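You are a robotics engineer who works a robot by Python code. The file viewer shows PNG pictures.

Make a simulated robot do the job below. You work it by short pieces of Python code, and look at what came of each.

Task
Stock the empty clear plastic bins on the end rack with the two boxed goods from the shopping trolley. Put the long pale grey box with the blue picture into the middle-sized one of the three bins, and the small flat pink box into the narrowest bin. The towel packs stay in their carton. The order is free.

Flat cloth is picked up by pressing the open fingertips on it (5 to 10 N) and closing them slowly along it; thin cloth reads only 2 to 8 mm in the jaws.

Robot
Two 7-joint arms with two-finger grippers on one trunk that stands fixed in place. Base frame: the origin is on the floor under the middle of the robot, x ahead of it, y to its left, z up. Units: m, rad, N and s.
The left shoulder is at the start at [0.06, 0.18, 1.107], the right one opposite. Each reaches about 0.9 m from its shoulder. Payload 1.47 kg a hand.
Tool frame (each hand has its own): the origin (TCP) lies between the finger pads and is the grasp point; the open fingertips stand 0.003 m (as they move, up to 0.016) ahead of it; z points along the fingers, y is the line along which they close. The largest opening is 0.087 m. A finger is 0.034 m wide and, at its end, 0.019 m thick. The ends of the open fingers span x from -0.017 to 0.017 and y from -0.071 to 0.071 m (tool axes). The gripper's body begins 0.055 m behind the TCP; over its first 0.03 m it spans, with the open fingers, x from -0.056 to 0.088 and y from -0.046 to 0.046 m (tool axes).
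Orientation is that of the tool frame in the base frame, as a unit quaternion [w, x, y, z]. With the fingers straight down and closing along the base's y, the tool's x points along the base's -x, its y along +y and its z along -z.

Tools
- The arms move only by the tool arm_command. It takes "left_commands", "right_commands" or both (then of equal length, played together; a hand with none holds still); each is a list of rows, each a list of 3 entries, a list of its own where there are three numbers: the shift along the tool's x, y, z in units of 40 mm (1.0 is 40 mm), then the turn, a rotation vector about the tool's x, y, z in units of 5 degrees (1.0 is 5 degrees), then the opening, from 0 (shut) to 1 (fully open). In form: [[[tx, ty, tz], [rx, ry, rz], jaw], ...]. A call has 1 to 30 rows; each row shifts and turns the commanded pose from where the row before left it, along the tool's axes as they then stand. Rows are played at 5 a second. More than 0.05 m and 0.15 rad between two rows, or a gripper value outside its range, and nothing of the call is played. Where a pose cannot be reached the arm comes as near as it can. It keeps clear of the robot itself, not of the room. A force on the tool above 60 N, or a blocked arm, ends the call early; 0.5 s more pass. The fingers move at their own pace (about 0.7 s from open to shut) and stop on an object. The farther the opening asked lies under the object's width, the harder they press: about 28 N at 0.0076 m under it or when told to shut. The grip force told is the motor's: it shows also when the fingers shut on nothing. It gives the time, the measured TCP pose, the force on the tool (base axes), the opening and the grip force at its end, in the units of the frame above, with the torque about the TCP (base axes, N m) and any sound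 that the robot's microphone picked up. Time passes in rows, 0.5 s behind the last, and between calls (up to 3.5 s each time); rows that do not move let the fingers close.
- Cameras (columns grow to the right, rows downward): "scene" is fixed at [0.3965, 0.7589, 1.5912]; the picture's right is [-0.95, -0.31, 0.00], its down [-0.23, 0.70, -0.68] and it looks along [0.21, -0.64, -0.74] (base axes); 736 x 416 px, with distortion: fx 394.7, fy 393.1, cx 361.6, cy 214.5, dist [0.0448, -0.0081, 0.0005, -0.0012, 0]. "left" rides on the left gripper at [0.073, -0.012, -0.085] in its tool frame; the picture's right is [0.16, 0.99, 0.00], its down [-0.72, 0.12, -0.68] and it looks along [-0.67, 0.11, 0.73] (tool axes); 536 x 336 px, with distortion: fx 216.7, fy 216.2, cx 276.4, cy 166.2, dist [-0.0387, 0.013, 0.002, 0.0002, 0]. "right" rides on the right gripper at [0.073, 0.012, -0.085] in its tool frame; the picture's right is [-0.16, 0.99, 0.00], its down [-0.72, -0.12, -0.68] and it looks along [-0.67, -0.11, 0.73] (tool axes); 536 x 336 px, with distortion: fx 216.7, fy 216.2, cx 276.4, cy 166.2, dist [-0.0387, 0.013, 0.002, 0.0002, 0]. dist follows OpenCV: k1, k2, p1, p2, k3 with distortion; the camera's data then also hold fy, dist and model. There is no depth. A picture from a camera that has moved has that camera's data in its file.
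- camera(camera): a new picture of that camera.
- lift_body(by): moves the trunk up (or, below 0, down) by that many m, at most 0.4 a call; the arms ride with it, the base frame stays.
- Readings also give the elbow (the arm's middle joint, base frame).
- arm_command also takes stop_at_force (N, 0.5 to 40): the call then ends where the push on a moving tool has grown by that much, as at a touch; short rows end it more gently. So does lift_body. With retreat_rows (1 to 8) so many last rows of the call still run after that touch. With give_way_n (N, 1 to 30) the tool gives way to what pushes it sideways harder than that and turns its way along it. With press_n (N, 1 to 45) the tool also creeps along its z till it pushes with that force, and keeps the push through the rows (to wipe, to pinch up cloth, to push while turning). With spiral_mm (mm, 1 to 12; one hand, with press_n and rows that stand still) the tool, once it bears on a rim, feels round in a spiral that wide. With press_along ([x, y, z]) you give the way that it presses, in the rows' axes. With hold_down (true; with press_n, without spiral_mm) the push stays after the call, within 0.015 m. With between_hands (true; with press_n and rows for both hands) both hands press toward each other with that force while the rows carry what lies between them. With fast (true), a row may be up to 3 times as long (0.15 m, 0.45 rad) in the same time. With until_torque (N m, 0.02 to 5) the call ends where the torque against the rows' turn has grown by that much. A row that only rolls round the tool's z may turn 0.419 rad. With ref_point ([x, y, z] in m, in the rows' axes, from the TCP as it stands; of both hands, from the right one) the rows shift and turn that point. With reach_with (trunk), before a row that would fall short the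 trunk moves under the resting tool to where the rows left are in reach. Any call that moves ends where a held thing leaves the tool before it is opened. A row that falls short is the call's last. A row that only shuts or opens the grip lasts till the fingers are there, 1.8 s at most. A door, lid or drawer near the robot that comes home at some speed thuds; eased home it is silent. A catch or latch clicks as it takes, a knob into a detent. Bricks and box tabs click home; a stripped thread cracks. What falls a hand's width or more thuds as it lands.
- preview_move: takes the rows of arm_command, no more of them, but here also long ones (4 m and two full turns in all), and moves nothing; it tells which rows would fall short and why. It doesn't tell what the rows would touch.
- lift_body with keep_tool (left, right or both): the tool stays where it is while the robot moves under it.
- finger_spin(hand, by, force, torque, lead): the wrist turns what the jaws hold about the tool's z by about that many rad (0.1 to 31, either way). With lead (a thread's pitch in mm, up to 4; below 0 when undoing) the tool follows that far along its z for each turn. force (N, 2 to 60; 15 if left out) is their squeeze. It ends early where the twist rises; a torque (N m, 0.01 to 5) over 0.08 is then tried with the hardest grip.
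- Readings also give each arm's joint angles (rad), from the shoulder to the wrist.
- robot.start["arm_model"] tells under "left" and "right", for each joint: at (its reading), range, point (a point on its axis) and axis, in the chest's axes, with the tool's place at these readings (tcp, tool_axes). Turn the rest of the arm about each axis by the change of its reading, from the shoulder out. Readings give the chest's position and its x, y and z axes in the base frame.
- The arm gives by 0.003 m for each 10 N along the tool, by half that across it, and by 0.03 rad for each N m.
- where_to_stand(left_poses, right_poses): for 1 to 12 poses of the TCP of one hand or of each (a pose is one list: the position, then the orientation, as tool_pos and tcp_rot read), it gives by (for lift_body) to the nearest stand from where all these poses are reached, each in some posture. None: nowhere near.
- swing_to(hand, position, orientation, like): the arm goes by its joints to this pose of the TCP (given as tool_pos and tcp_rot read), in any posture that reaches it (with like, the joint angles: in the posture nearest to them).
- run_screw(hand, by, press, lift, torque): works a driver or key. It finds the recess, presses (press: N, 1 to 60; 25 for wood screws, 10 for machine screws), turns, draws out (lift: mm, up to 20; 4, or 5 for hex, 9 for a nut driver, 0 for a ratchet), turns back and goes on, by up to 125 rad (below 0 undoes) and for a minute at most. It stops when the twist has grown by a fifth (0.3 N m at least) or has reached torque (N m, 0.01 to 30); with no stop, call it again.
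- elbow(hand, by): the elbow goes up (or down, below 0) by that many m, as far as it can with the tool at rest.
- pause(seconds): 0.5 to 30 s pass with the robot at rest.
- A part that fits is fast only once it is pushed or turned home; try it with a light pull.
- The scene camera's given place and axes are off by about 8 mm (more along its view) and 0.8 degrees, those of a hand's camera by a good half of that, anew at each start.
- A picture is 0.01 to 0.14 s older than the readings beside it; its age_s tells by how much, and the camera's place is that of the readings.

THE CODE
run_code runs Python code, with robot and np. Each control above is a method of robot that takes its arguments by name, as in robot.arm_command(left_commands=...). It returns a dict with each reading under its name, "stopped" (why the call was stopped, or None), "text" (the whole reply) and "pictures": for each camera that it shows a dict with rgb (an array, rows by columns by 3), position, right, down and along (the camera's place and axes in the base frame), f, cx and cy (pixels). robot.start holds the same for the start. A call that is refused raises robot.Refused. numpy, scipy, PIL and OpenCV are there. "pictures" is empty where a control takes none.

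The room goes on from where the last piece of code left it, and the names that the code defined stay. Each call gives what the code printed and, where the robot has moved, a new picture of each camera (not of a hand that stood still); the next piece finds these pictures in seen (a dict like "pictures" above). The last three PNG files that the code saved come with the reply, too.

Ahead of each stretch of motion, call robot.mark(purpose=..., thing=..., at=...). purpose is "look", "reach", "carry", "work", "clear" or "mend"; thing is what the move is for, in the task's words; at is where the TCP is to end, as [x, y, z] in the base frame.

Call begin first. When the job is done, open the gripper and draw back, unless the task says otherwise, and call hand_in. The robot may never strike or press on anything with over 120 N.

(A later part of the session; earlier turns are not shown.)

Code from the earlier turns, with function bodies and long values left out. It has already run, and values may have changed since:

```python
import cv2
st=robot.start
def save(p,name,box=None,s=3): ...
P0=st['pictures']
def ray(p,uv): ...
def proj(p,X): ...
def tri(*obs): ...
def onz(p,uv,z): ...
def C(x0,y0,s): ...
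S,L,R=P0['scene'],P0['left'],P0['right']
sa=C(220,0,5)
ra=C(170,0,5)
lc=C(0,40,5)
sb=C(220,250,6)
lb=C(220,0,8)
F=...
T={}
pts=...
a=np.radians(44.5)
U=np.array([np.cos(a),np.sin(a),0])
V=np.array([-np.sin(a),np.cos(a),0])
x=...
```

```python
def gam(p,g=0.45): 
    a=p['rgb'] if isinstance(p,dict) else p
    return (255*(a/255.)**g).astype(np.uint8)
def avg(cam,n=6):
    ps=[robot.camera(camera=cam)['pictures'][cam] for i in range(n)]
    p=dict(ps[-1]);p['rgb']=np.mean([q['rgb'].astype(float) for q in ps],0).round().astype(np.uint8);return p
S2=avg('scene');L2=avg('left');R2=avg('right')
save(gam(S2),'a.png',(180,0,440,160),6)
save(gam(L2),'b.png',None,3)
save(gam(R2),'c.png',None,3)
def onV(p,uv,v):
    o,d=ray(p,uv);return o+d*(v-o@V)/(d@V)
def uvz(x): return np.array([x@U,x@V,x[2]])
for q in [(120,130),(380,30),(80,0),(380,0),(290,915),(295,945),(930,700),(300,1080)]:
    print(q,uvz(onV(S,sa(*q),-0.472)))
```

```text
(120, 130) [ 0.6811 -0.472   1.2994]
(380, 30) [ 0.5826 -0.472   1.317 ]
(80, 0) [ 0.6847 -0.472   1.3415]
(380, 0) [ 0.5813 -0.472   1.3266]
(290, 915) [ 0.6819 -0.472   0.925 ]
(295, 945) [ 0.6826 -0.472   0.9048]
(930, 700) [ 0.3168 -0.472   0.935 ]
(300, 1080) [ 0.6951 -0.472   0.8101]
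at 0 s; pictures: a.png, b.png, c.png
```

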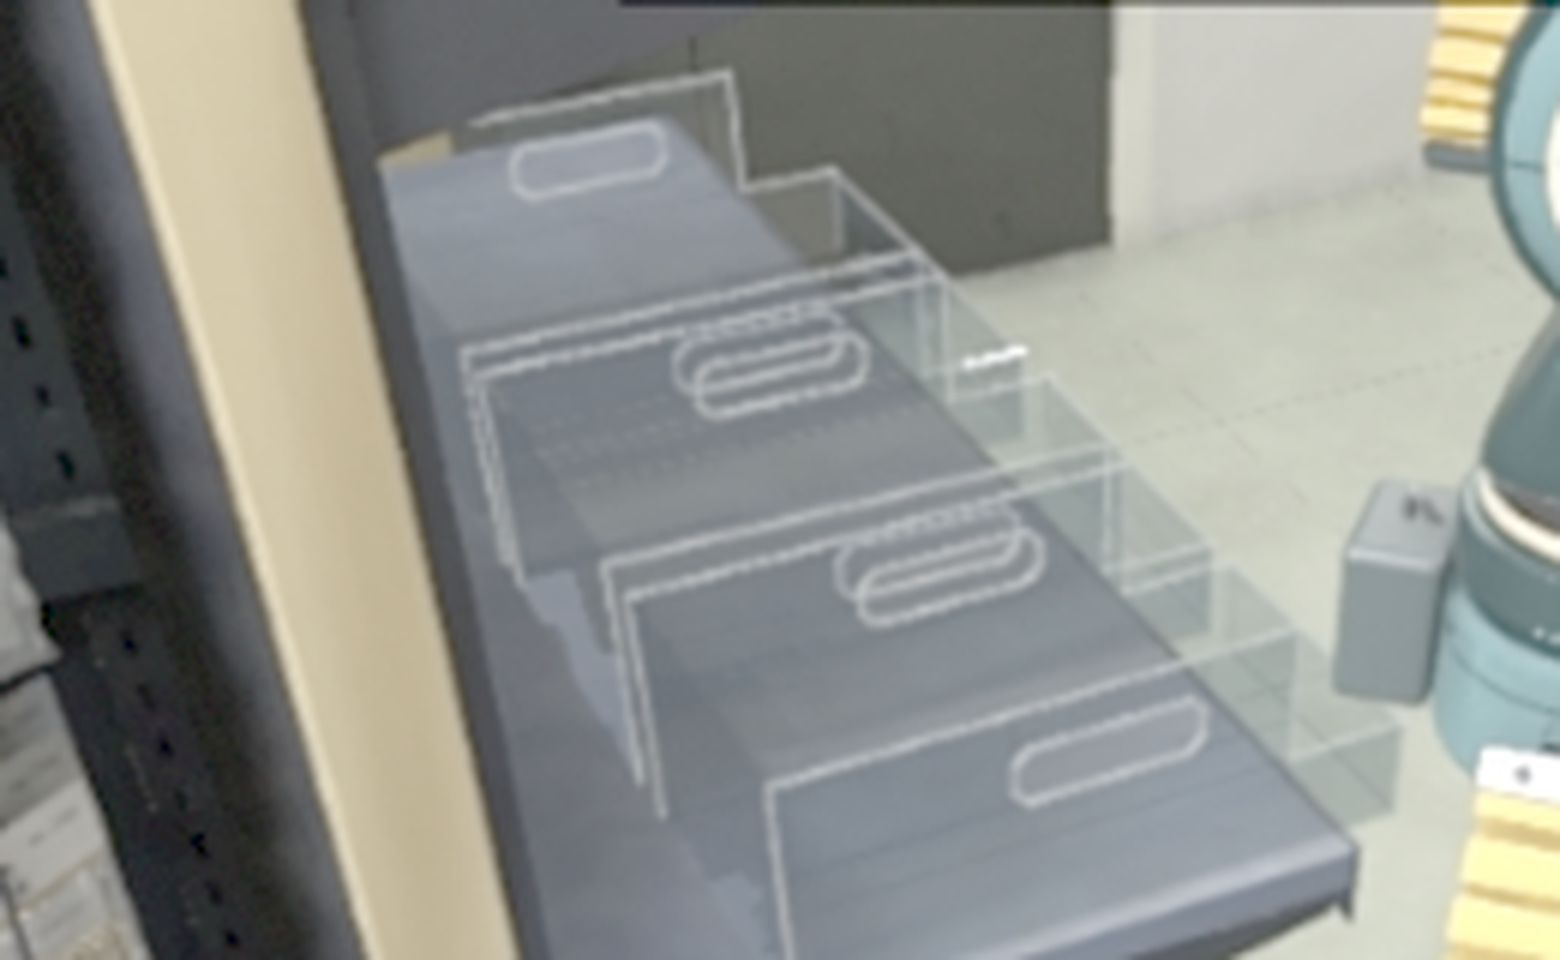

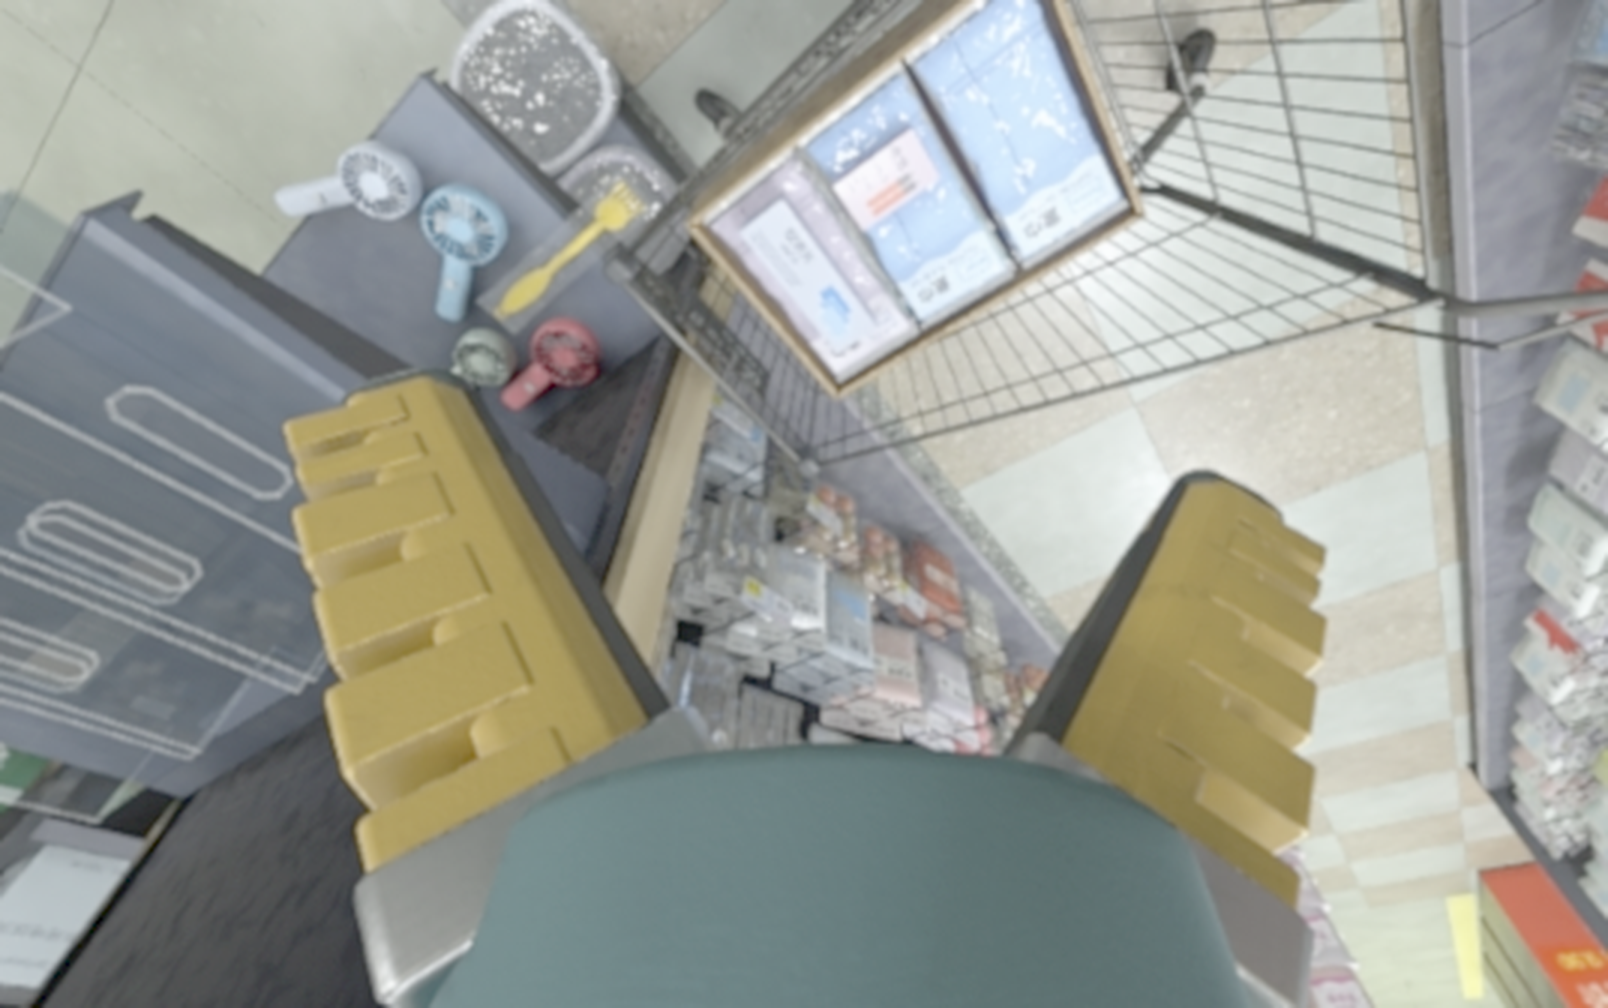

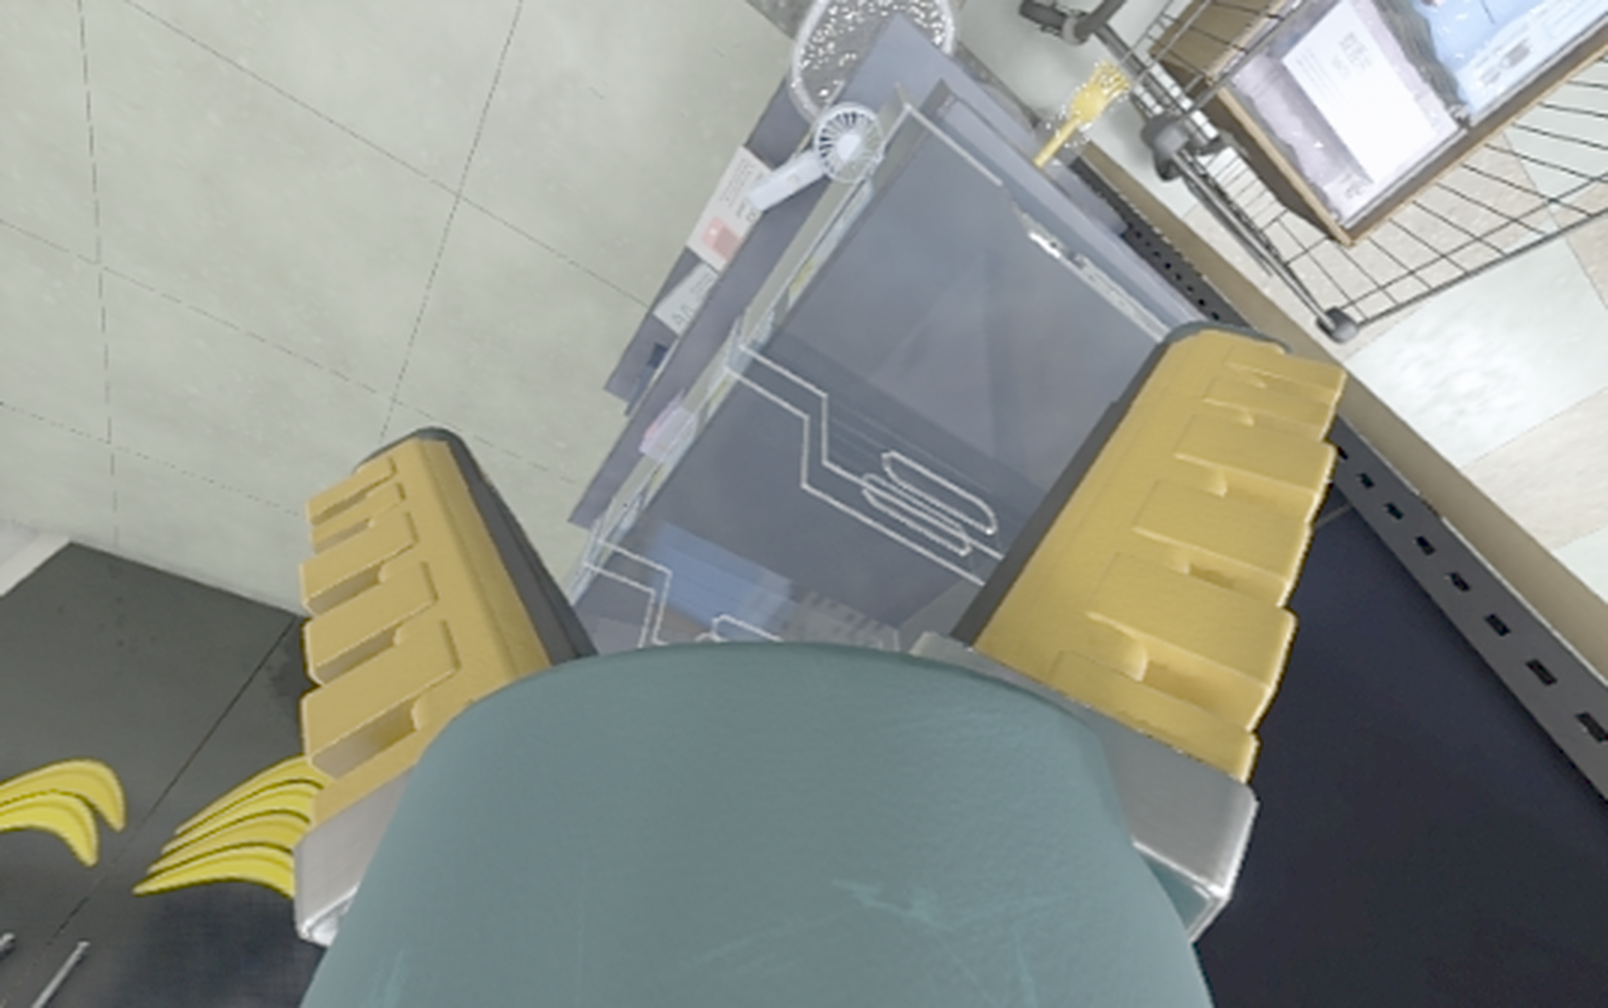

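```python
from scipy.spatial.transform import Rotation as Rot
from scipy.optimize import least_squares
def onplane(p,uv,n,c):
    o,d=ray(p,uv);n=np.array(n,float);return o+d*(c-o@n)/(d@n)
save(gam(S2,0.7),'a.png',(390,0,550,200),6)
save(gam(S2,0.8),'b.png',(300,240,500,416),6)
save(S2,'c.png',(255,295,375,400),11)
s25=C(0,0,2.5)
tcp=np.array(st['left_tool_pos'])
for nm,q,y in [('tipL',(1043,462),.383),('tipR',(1105,472),.383),('cam r',(1337,258),.30),('cam bottom',(1297,290),.31),('cam top',(1305,212),.30),('cam l',(1270,262),.31),('box bl',(1008,285),.325),('box tl',(1010,235),.325),('body l',(1048,290),.312),('body r',(1188,290),.312),('wrist l',(1072,60),.33),('wrist c',(1152,65),.36)]:
    print(nm,onplane(S,s25(*q),[0,1,0],y)-tcp)
for q in [(920,752),(660,885),(430,1000)]: print(uvz(onV(S,sa(*q),-0.472)))
c6=C(180,0,6)
for q in [(378,158),(560,90),(770,8)]: print(uvz(onV(S,c6(*q),-0.472)))
AM=st['arm_model']
def fk(h,q,cz=1.1071):
    m=AM[h];Rr=np.eye(3);t=np.zeros(3);pts=[]
    for i in range(7):
        p=np.array(m['point'][i]);ax=np.array(m['axis'][i]);ax=ax/np.linalg.norm(ax)
        pts.append(Rr@p+t)
        Ri=Rot.from_rotvec(ax*(q[i]-m['at'][i])).as_matrix()
        t=t+Rr@(p-Ri@p);Rr=Rr@Ri
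    c=np.array([0.0301,0,cz])
    return Rr@np.array(m['tcp'])+t+c,Rr@np.array(m['tool_axes']).T,np.array(pts)+c
for q4 in (0.035,0.1,0.2,0.3,0.4,0.5,0.6,0.8):
    q=list(AM['left']['at']);q[3]=q4
    p,Rm,pts=fk('left',q);print(q4,np.linalg.norm(pts[5]-pts[1]))
```

```text
tipL [0.0127 0.0708 0.0106]
tipR [-0.019   0.0708  0.0129]
cam r [-0.1002 -0.0122  0.1015]
cam bottom [-0.0867 -0.0022  0.0876]
cam top [-0.0798 -0.0122  0.1217]
cam l [-0.0709 -0.0022  0.0999]
box bl [0.0508 0.0128 0.0724]
box tl [0.0521 0.0128 0.1006]
body l [ 0.032  -0.0002  0.0651]
body r [-0.0373 -0.0002  0.0791]
wrist l [0.0315 0.0178 0.1877]
wrist c [-0.0038  0.0478  0.2015]
[ 0.3199 -0.472   0.9004]
[ 0.4813 -0.472   0.8651]
[ 0.6184 -0.472   0.8367]
[ 0.6829 -0.472   1.2991]
[ 0.6262 -0.472   1.3088]
[ 0.5586 -0.472   1.3211]
0.035 0.7011747510826494
0.1 0.7028478735059553
0.2 0.7039743114792143
0.3 0.7033439290044766
0.4 0.7009583091193176
0.5 0.6968234429146981
0.6 0.6909497153493566
0.8 0.6740490278595062
at 0 s; pictures: a.png, b.png, c.png
```

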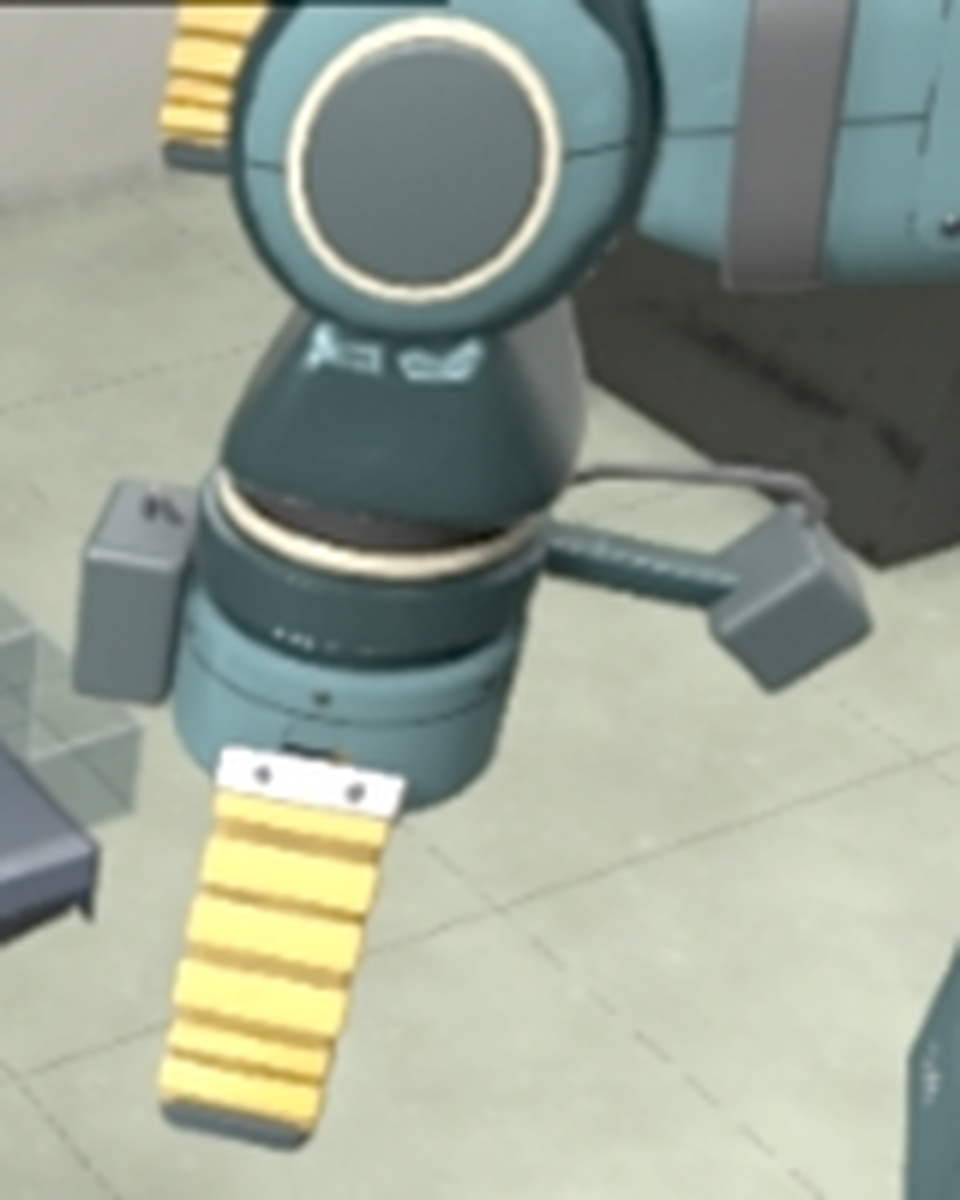

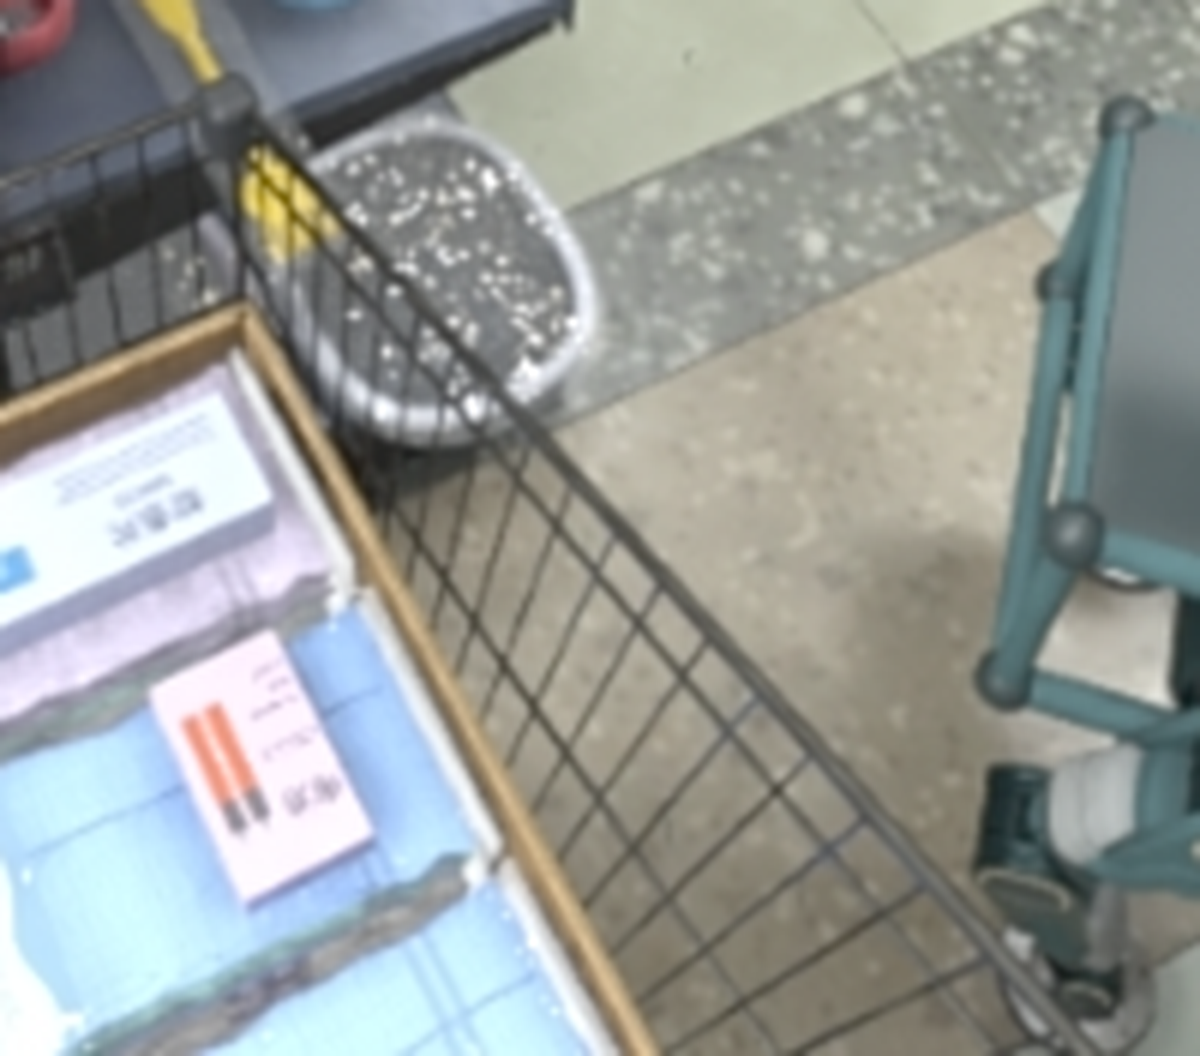

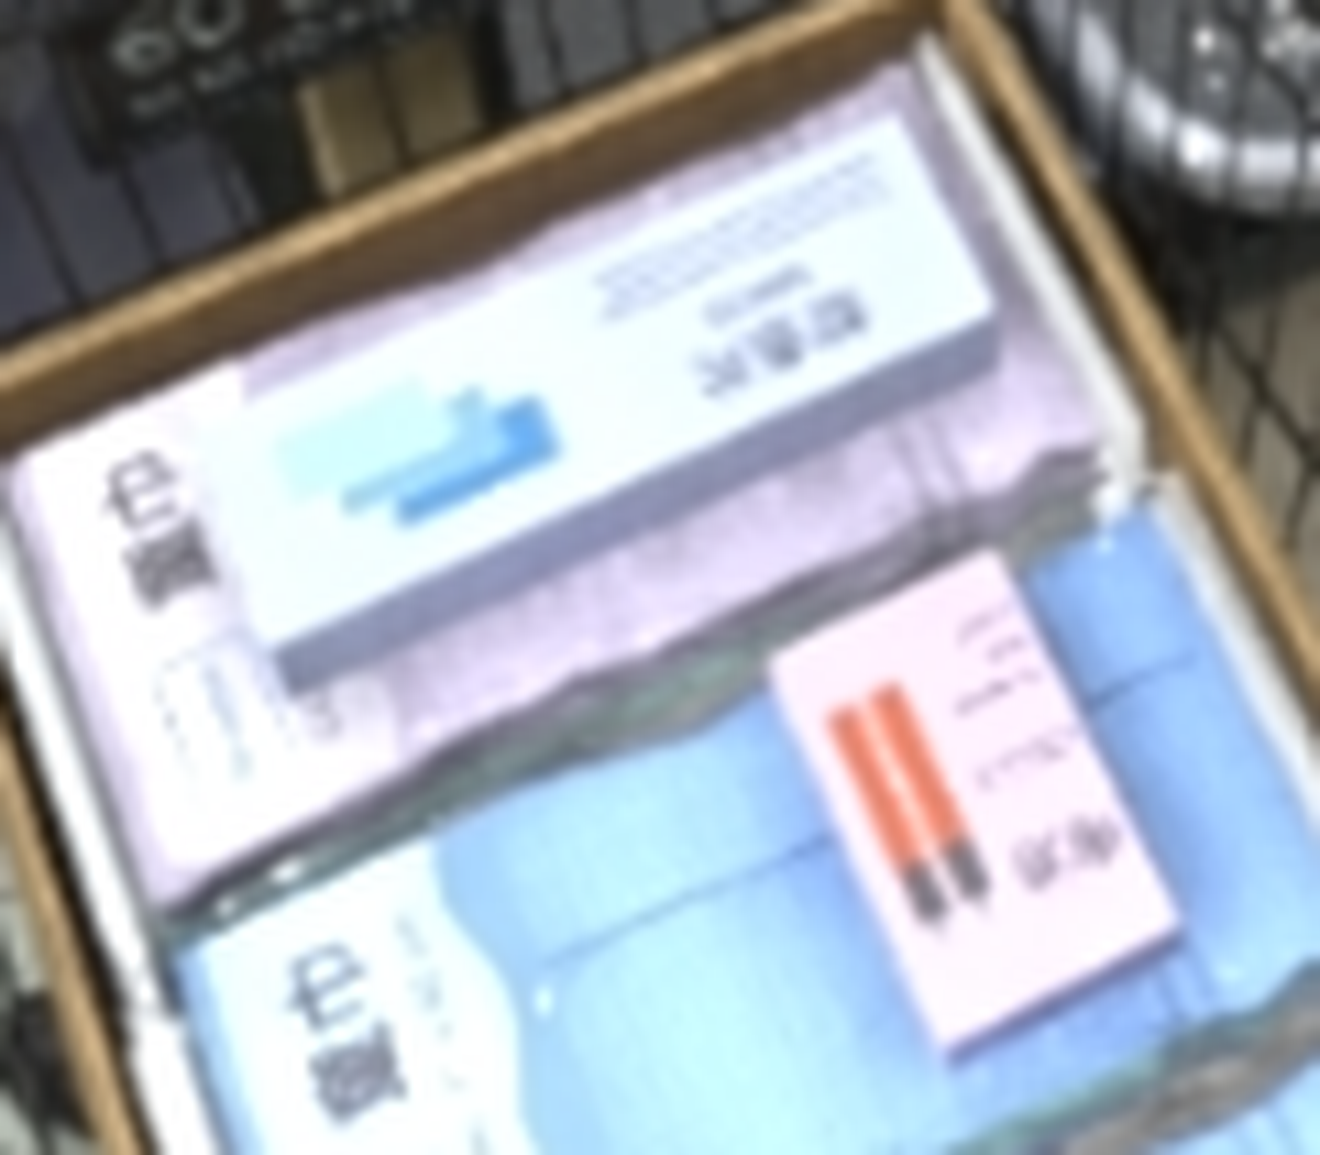

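```python
c11=C(255,295,11);cb=C(300,240,6);l3=C(0,0,3)
def height(p,uv,X):
    o,d=ray(p,uv);t=((X-o)[:2]@d[:2])/(d[:2]@d[:2]);return (o+t*d)[2]
for top,bot,z in [((995,308),(998,365),.59),((275,648),(288,697),.59),((945,1045),(949,1068),.578),((1180,922),(1182,945),.578)]:
    X=onz(S,c11(*top),z);print('thick',z-height(S,c11(*bot),X))
# trolley near rim: plane from scene line, rays from left cam
o,d1=ray(S,cb(250,125));_,d2=ray(S,cb(1090,1050));n=np.cross(d1,d2);n/=np.linalg.norm(n)
for q in [(0,590),(200,370),(400,130),(520,0)]:
    print('rim',uvz(onplane(L,lb(*q),n,o@n)))
Z=np.array([0,0,1.])
def W(u,v,z): return u*U+v*V+z*Z
def ori(head,tilt):
    # head: direction (deg) of the tool's -x ; tilt: fingers lean toward head
    h=np.array([np.cos(np.radians(head)),np.sin(np.radians(head)),0]);t=np.radians(tilt)
    z=h*np.sin(t)-Z*np.cos(t);x=-h*np.cos(t)-Z*np.sin(t);return np.stack([x,np.cross(z,x),z],1)
def quat(Rm): return np.roll(Rot.from_matrix(Rm).as_quat(),1)
def mat(q): return Rot.from_quat(np.roll(q,-1)).as_matrix()
def pose(p,Rm): return [float(x) for x in list(p)+list(quat(Rm))]
tests={'L grey':('left',W(.695,-.247,.573),ori(44.5,5)),
'L pink':('left',W(.68,-.116,.568),ori(-45.5,0)),
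'L binA':('left',W(.38,-.558,.945),ori(44.5,0)),
'L binB':('left',W(.35,-.73,.95),ori(30,20)),
'R grey':('right',W(.69,-.247,.573),ori(44.5,25)),
'R binB':('right',W(.35,-.745,.95),ori(44.5,15)),
'R binB2':('right',W(.35,-.745,.95),ori(44.5,20)),
'R binB3':('right',W(.38,-.745,.95),ori(224.5,-35)),
}
for k,(h,p,Rm) in tests.items():
    try: print(k,robot.where_to_stand(**{h+'_poses':[pose(p,Rm)]})['text'])
    except Exception as e: print(k,e)
```

```text
thick 0.030454210532529058
thick 0.02696101330106704
thick 0.014787756328892399
thick 0.014109022047042452
rim [ 0.5569 -0.3102  0.6587]
rim [ 0.5411 -0.1953  0.6779]
rim [ 0.5244 -0.0993  0.6852]
rim [ 0.518  -0.051   0.6938]
L grey by: -0.1
L pink by: -0.1
L binA by: None
L binB by: None
R grey by: None
R binB by: None
R binB2 by: None
R binB3 by: None
at 0 s; pictures: scene
```

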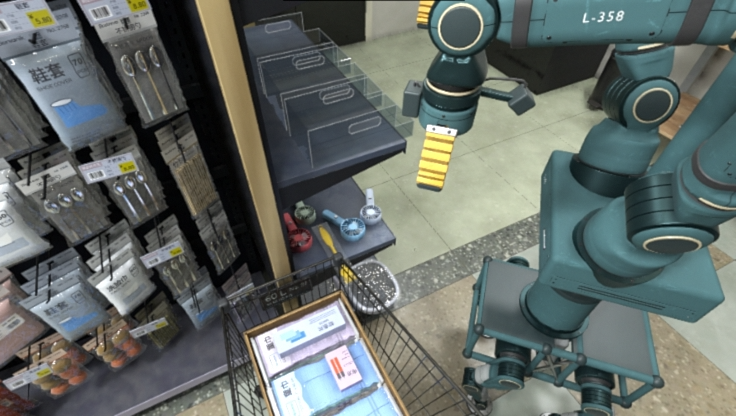

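```python
def row(p0,R0,p1,R1,j):
    return [[float(x) for x in R0.T@(p1-p0)/0.04],[float(x) for x in np.degrees(Rot.from_matrix(R0.T@R1).as_rotvec())/5],float(j)]
def sh(h,cz=1.1071): return np.array([0.0601,0.1797 if h=='left' else -0.1797,cz])
def wd(h,p,Rm,cz=1.1071): return np.linalg.norm(p-0.1924*Rm[:,2]-sh(h,cz))
cur={h:(np.array(st[h+'_tool_pos']),mat(st[h+'_tcp_rot'])) for h in('left','right')}
for h,p,Rm in [('right',W(.35,-.745,.95),ori(44.5,10)),('right',W(.35,-.745,.95),ori(44.5,15)),('right',W(.35,-.745,.95),ori(44.5,20)),('right',W(.35,-.735,.95),ori(44.5,25)),('right',W(.34,-.73,.95),ori(40,25)),('left',W(.38,-.558,.945),ori(44.5,0)),('left',W(.37,-.555,.945),ori(44.5,10)),('left',W(.37,-.555,.945),ori(44.5,20))]:
    r=robot.preview_move(**{h+'_commands':[row(*cur[h],p,Rm,1)]})
    print(h,uvz(p),round(wd(h,p,Rm),3),r['text'],robot.where_to_stand(**{h+'_poses':[pose(p,Rm)]})['text'])
print(r.keys())
```

```text
right [ 0.35  -0.745  0.95 ] 0.701 every row is in reach by: None
right [ 0.35  -0.745  0.95 ] 0.691 every row is in reach by: None
right [ 0.35  -0.745  0.95 ] 0.682 every row is in reach by: None
right [ 0.35  -0.735  0.95 ] 0.666 every row is in reach by: 0.0
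right [ 0.34 -0.73  0.95] 0.651 every row is in reach by: 0.0
left [ 0.38  -0.558  0.945] 0.678 every row is in reach by: None
left [ 0.37  -0.555  0.945] 0.663 every row is in reach by: 0.0
left [ 0.37  -0.555  0.945] 0.655 every row is in reach by: 0.0
dict_keys(['stopped', 'text', 'every row is in reach', 'pictures'])
at 0 s; pictures: scene
```

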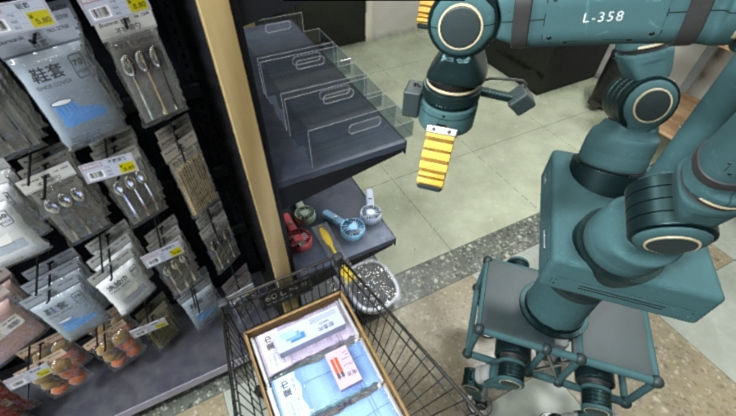

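```python
from scipy.spatial.transform import Slerp
from scipy.interpolate import PchipInterpolator, CubicSpline
last=dict(st);jaw={'left':1.0,'right':1.0}
def now(h): return np.array(last[h+'_tool_pos']),mat(last[h+'_tcp_rot'])
def dense(h,wps):
    p0,R0=now(h);Ps=[p0]+[np.array(w[0]) for w in wps];Rs=[R0]+[w[1] for w in wps];Js=[jaw[h]]
    for w in wps: Js.append(w[2] if len(w)>2 else Js[-1])
    s=[0]
    for i in range(1,len(Ps)):
        s.append(s[-1]+max(np.linalg.norm(Ps[i]-Ps[i-1]),Rot.from_matrix(Rs[i-1].T@Rs[i]).magnitude()/3,1e-4))
    s=np.array(s);f=PchipInterpolator(s,np.array([uvz(p) for p in Ps]));sl=Slerp(s,Rot.from_matrix(np.array(Rs)))
    return s[-1],lambda t:(W(*f(t)),sl(min(t,s[-1])).as_matrix(),float(np.interp(t,s,Js)))
def prof(n):
    v=np.minimum(1,np.minimum(np.arange(1,n+1),np.arange(n,0,-1))/3.);return np.concatenate([[0],np.cumsum(v)/v.sum()])
def plan(step=0.04,n=None,**hw):
    D={h:dense(h,w) for h,w in hw.items()}
    for nn in ([n] if n else range(1,90)):
        out={};ok=True;ps={}
        for h,(Ln,f) in D.items():
            q=[f(t*Ln) for t in prof(nn)];ps[h]=q
            out[h+'_commands']=rs=[row(q[i][0],q[i][1],*q[i+1]) for i in range(nn)]
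            ok&=all(np.linalg.norm(r[0])*.04<=step and np.radians(np.linalg.norm(r[1])*5)<=min(0.145,step*3.3) for r in rs)
        if ok: break
    return out,ps
def show(r):
    last.update(r)
    print('stopped',r['stopped']);print(r['text'])
def go(cmds,**kw):
    r=robot.arm_command(**cmds,**kw)
    for k,v in cmds.items(): jaw[k.split('_')[0]]=v[-1][2]
    show(r)
    for k in cmds: h=k.split('_')[0];print(h,'uvz',uvz(now(h)[0]))
    return r
def mark(pu,th,p): robot.mark(purpose=pu,thing=th,at=[round(float(x),4) for x in p])
GREY='long pale grey box with the blue picture';PINK='small flat pink box'
Rg=ori(44.5,10);pre=W(.69,-.247,.69)
c,_=plan(left=[(pre,Rg),(W(.69,-.247,.578),Rg)]);pv=robot.preview_move(**c)['text'];print(pv)
c,_=plan(step=.045,left=[(pre,Rg)]);print(len(c['left_commands']))
if 'every row' in pv:
    mark('reach',GREY,pre);r=go(c)
```

```text
every row is in reach
16
stopped None
clock: 3.7
left_tool_pos: [0.6615, 0.3069, 0.6913]
left_tcp_rot: [0.08, -0.377, 0.922, 0.032]
left_wrist_force: [0.4, 0.1, 0.2]
left_moment: [-0.01, 0.0, -0.02]
left_grip_width: 0.0869
left_grasp_force: 0.1
left_joint angles: [0.173, 1.323, -0.225, 1.138, -0.452, 0.499, 0.929]
left_elbow: [0.4151, 0.262, 1.1337]
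right_tool_pos: [0.543, -0.1783, 1.231]
right_tcp_rot: [0.0, 0.0, 1.0, 0.0]
right_wrist_force: [-0.8, 0.3, 0.3]
right_moment: [0.02, 0.0, -0.04]
right_grip_width: 0.0868
right_grasp_force: 0.0
right_joint angles: [-0.18, 0.347, 0.059, 1.429, -0.363, 1.459, 0.295]
right_elbow: [0.215, -0.2641, 1.4254]
left joints allow a turn about the tool's z of: [4.189, -2.967]
trunk travel left (down, up): [-0.106, 0.124]
chest position: [0.03, -0.0003, 1.1067]
chest axes: [[1.0, 0.0, 0.0001], [0.0, 1.0, -0.0001], [-0.0001, 0.0001, 1.0]]
left uvz [ 0.6869 -0.2448  0.6913]
at 4 s; pictures: scene, left
```

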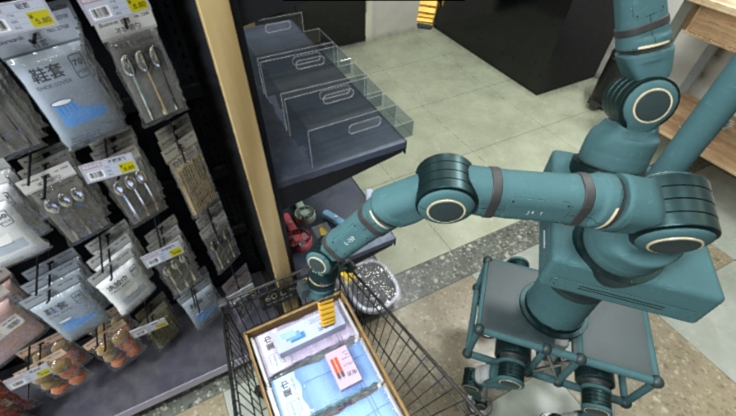

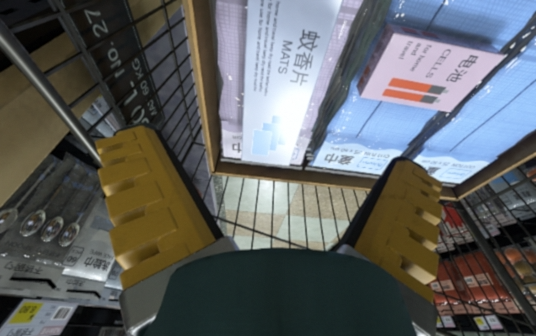

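```python
L3=avg('left',4);S3=avg('scene',4)
rr=robot.camera(camera='left');print(rr['text']);print(L3['position'],seen['left']['position'])
save(L3,'a.png',(190,0,370,190),6)
save(L3,'b.png',(345,0,525,140),7)
save(S3,'c.png',(270,230,370,350),9)
```

```text
taken
[0.6085 0.2369 0.7628] [0.6085 0.2369 0.7628]
at 4 s; pictures: a.png, b.png, c.png
```

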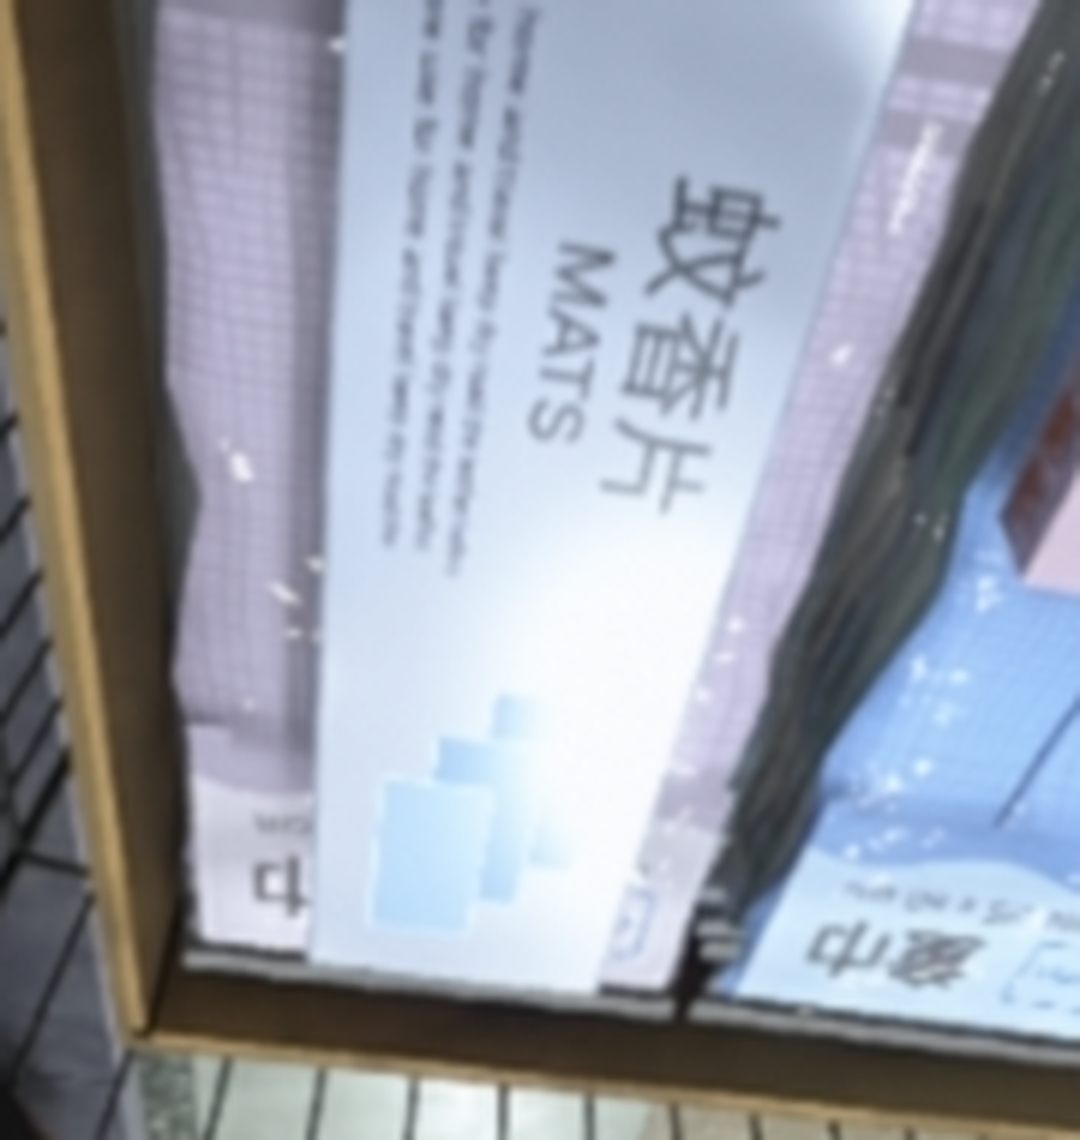

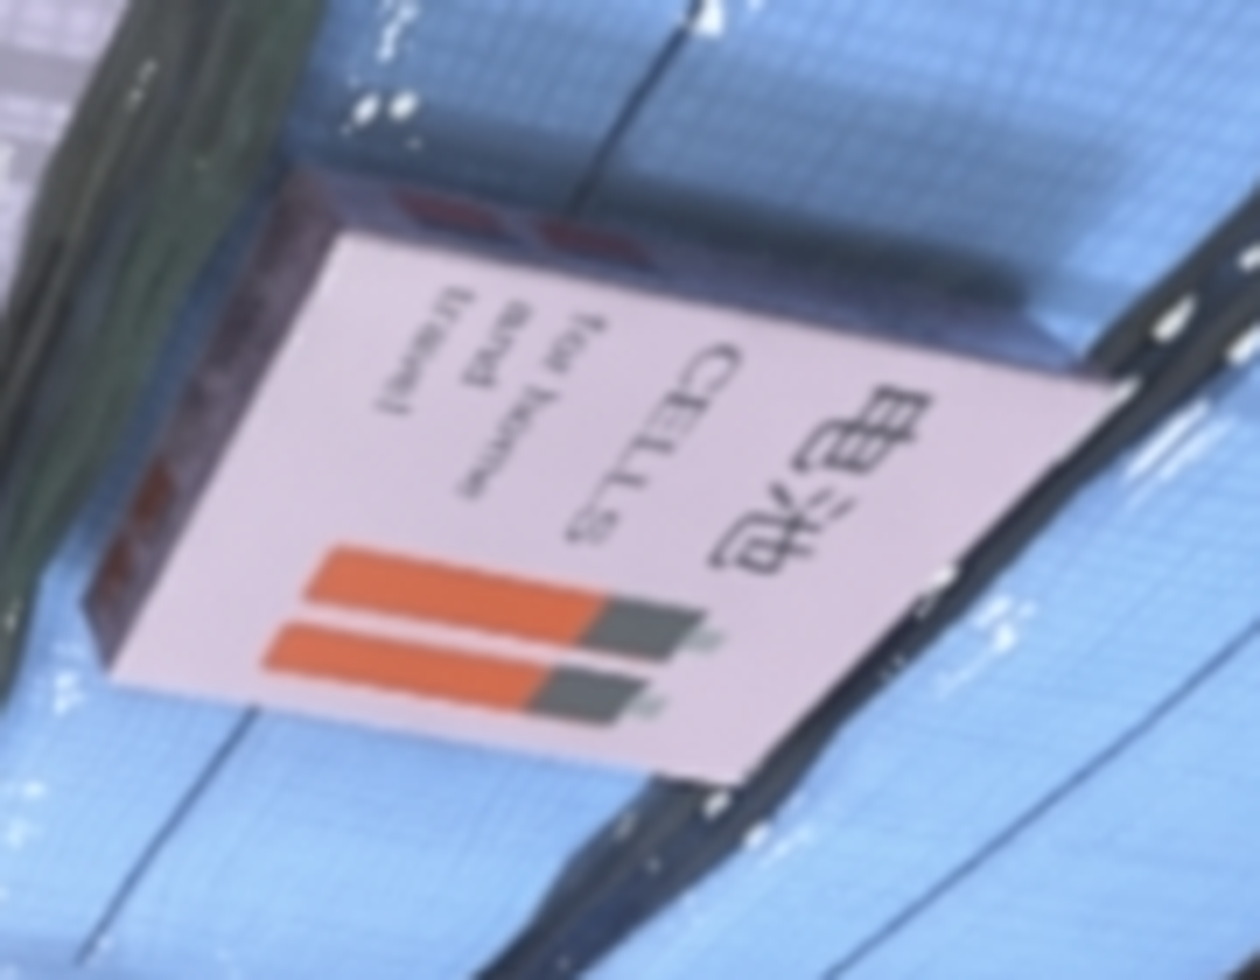

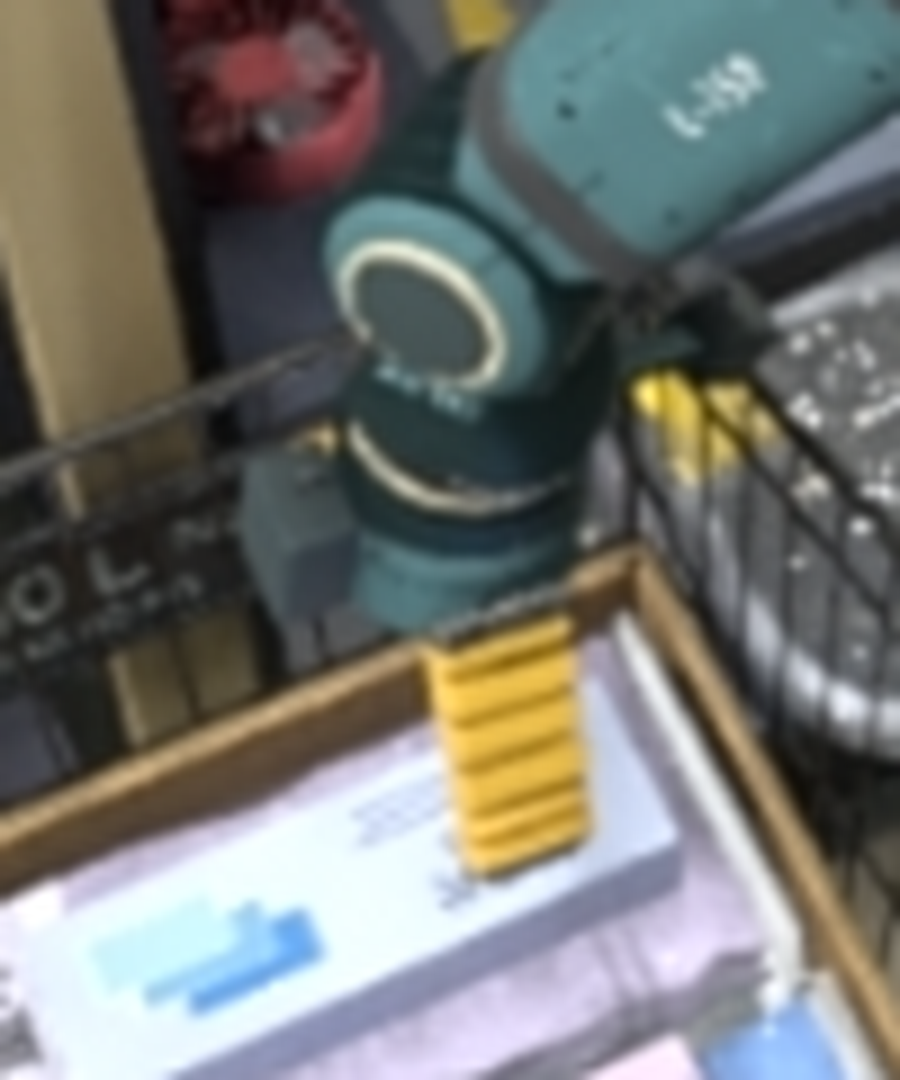

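```python
ga=C(190,0,6);gb=C(345,0,7);gc=C(270,230,9);hs=C(390,0,6)
for p,n in [(S,'scene'),(S2,'scene'),(S3,'scene'),(L,'left'),(L2,'left'),(L3,'left'),(R,'right'),(R2,'right')]: p['name']=n
F['pink1']=[(S,c11(990,545)),(L,lb(462,497)),(L3,gb(342,232))]
F['pink2']=[(S,c11(1180,922)),(L,lb(673,343)),(L3,gb(1135,385))]
F['pink3']=[(S,c11(945,1047)),(L,lb(745,470)),(L3,gb(740,785))]
F['pink4']=[(S,c11(767,657)),(L,lb(540,615)),(L3,gb(108,680))]
F['grey3']=[(S,c11(273,650)),(L,lb(570,865)),(L3,ga(597,995))]
F['grey4']=[(L,lb(465,945)),(L3,ga(308,962))]
F['carton2'].append((L3,ga(125,1048)))
F['pic1']=[(S,c11(478,385)),(L3,ga(495,693))]
F['pic2']=[(S,c11(400,527)),(L3,ga(568,868))]
F['pic3']=[(S,c11(347,515)),(L3,ga(515,905))]
def adj(p,x):
    q=dict(p);B=np.stack([p['right'],p['down'],p['along']],1)
    q['position']=p['position']+B@x[:3];B=B@Rot.from_rotvec(x[3:]).as_matrix()
    q['right'],q['down'],q['along']=B.T;return q
pL0,RL0=cur['left'];pR0,RR0=cur['right'];pL3,RL3=now('left')
KN=[(S,hs(236,1133),pL0+RL0@[0,.064,.002],1.2),(S,gc(530,868),pL3+RL3@[0,.064,.002],.7)]
def ba():
    ks=list(F);X0=np.array([tri(*F[k])[0] for k in ks]);ci={'scene':0,'left':1,'right':2}
    sig=np.array([[.006,.006,.01]+[.01]*3,[.003]*3+[.006]*3,[.003]*3+[.006]*3])
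    def res(x):
        c=x[:18].reshape(3,6);X=x[18:].reshape(-1,3);out=[(c/sig).ravel()]
        for k,Xi in zip(ks,X):
            for p,uv in F[k]: out.append((proj(adj(p,c[ci[p['name']]]),Xi)[0]-uv)/.5)
        for p,uv,Xi,s in KN: out.append((proj(adj(p,c[ci[p['name']]]),Xi)[0]-uv)/s)
        return np.concatenate(out)
    s=least_squares(res,np.concatenate([np.zeros(18),X0.ravel()]),loss='soft_l1',x_scale=.01)
    c=s.x[:18].reshape(3,6);print(c,np.sqrt(np.mean(s.fun**2)),s.fun[-2*len(KN):])
    return {n:c[i] for n,i in ci.items()},dict(zip(ks,s.x[18:].reshape(-1,3)))
CAL,T=ba()
for k in T: print(k,uvz(T[k]))
def A(p,n=None): return adj(p,CAL[n or p['name']])
```

```text
[[-0.0068  0.0015  0.0023  0.0001  0.0084  0.0038]
 [-0.0017  0.0003 -0.0013 -0.0039  0.0043  0.0018]
 [ 0.0009  0.0009  0.0039  0.001   0.0011  0.001 ]] 0.8455369653174931 [-0.3708  0.174  -1.2993 -0.2117]
w1 lowfront [ 0.2881 -0.4835  0.9803]
w1 step [ 0.3544 -0.4687  0.9921]
w2 lowfront [ 0.2924 -0.6363  0.9771]
w2 step [ 0.3509 -0.6334  0.9788]
w2 topfront [ 0.3505 -0.6313  1.0469]
w3 lowfront [ 0.2929 -0.6523  0.9802]
w3 step [ 0.3504 -0.6518  0.9814]
w3 topfront [ 0.3502 -0.6516  1.0455]
w4 lowfront [ 0.2908 -0.8358  0.9821]
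w4 step [ 0.3482 -0.8355  0.9835]
w4 topfront [ 0.3494 -0.8338  1.0474]
w5 lowfront [ 0.2905 -0.8615  0.986 ]
w5 step [ 0.348  -0.8604  0.9865]
w2 topback [ 0.5929 -0.6153  1.0532]
w3 topback [ 0.5932 -0.6393  1.0547]
w4 topback [ 0.5904 -0.8251  1.0525]
w5 topback [ 0.5917 -0.8459  1.0535]
shelf corner [ 0.3215 -0.4594  0.9418]
grey1 [ 0.6283 -0.2723  0.6009]
grey2 [ 0.6281 -0.2132  0.5966]
grey3 [ 0.8132 -0.2128  0.597 ]
grey4 [ 0.8137 -0.2739  0.5971]
pink1 [ 0.6525 -0.1647  0.5828]
pink2 [ 0.651  -0.0654  0.5832]
pink3 [ 0.7099 -0.0651  0.5834]
pink4 [ 0.7107 -0.1641  0.5832]
carton1 [ 0.5932 -0.3185  0.581 ]
carton2 [ 0.8802 -0.3199  0.5791]
trolley1 [ 0.572  -0.3798  0.6619]
trolley2 [ 0.9009 -0.3772  0.6636]
pic1 [ 0.7382 -0.2458  0.596 ]
pic2 [ 0.7768 -0.2262  0.5963]
pic3 [ 0.7873 -0.2345  0.5978]
at 4 s; pictures: none, as the robot has not moved
```

```python
for q in [(346,5),(328,500),(308,962),(915,5),(755,500),(597,995)]: print(uvz(onz(A(L3),ga(*q),.597)),uvz(onz(L3,ga(*q),.597)))
for q in [(18,0),(90,600),(143,1030)]: print('carton in',uvz(onz(A(L3),ga(*q),.58)))
for k,b in [('pink1',(297,165)),('pink4',(82,603)),('pink2',(1025,310))]: print(k,height(A(L3),gb(*b),T[k]))
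o,d1=ray(A(S),cb(250,125));_,d2=ray(A(S),cb(1090,1050));n=np.cross(d1,d2);n/=np.linalg.norm(n)
for q in [(0,590),(200,370),(400,130),(520,0)]:
    print('rim',uvz(onplane(A(L),lb(*q),n,o@n)))
for v in (-.3,-.25,-.2):
  for z in (.66,.68,.70): print(v,z,round((o@n-v*V@n-z*n[2])/(U@n),3))
```

```text
[ 0.6466 -0.2748  0.597 ] [ 0.6463 -0.2738  0.597 ]
[ 0.7066 -0.2741  0.597 ] [ 0.7057 -0.2732  0.597 ]
[ 0.8137 -0.2737  0.597 ] [ 0.8115 -0.2731  0.597 ]
[ 0.6366 -0.215   0.597 ] [ 0.6364 -0.2144  0.597 ]
[ 0.6962 -0.2144  0.597 ] [ 0.6954 -0.2141  0.597 ]
[ 0.8136 -0.2129  0.597 ] [ 0.8112 -0.2129  0.597 ]
carton in [ 0.657  -0.3149  0.58  ]
carton in [ 0.743  -0.3147  0.58  ]
carton in [ 0.8701 -0.3147  0.58  ]
pink1 0.5646920075231
pink4 0.5645854979738274
pink2 0.5624741104889509
rim [ 0.5587 -0.3074  0.6667]
rim [ 0.5431 -0.1944  0.6831]
rim [ 0.5265 -0.0993  0.6884]
rim [ 0.5201 -0.0512  0.6958]
-0.3 0.66 0.554
-0.3 0.68 0.563
-0.3 0.7 0.571
-0.25 0.66 0.545
-0.25 0.68 0.553
-0.25 0.7 0.561
-0.2 0.66 0.535
-0.2 0.68 0.543
-0.2 0.7 0.551
at 4 s; pictures: none, as the robot has not moved
```

```python
Rg=ori(44.9,7);gp=W(.687,-.244,.586)
c,_=plan(step=.022,left=[(W(.688,-.244,.635),Rg,.88),(gp,Rg,.88)]);print(len(c['left_commands']),robot.preview_move(**c)['text'])
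mark('reach',GREY,gp);r=go(c)
save(seen['left'] if False else robot.camera(camera='left')['pictures']['left'],'a.png',None,2.5)
```

```text
7 every row is in reach
stopped None
clock: 5.5
left_tool_pos: [0.6654, 0.3071, 0.5846]
left_tcp_rot: [0.055, -0.381, 0.923, 0.023]
left_wrist_force: [-0.3, -0.7, 0.0]
left_moment: [0.01, 0.02, 0.02]
left_grip_width: 0.0777
left_grasp_force: 1.7
left_joint angles: [0.3, 1.655, -0.154, 0.686, -0.41, 0.634, 0.81]
left_elbow: [0.4028, 0.2622, 1.0031]
right_tool_pos: [0.5432, -0.1784, 1.2308]
right_tcp_rot: [0.0, 0.0, 1.0, 0.0]
right_wrist_force: [0.8, 0.6, 0.3]
right_moment: [0.0, -0.01, 0.0]
right_grip_width: 0.0868
right_grasp_force: 0.1
right_joint angles: [-0.18, 0.347, 0.059, 1.429, -0.363, 1.459, 0.295]
right_elbow: [0.215, -0.2641, 1.4254]
left joints allow a turn about the tool's z of: [4.014, -2.443]
trunk travel left (down, up): [-0.106, 0.124]
chest position: [0.0302, -0.0003, 1.1067]
chest axes: [[1.0, 0.0, -0.0001], [0.0, 1.0, 0.0], [0.0001, 0.0, 1.0]]
left uvz [ 0.6898 -0.2473  0.5846]
at 6 s; pictures: scene, left, a.png
```

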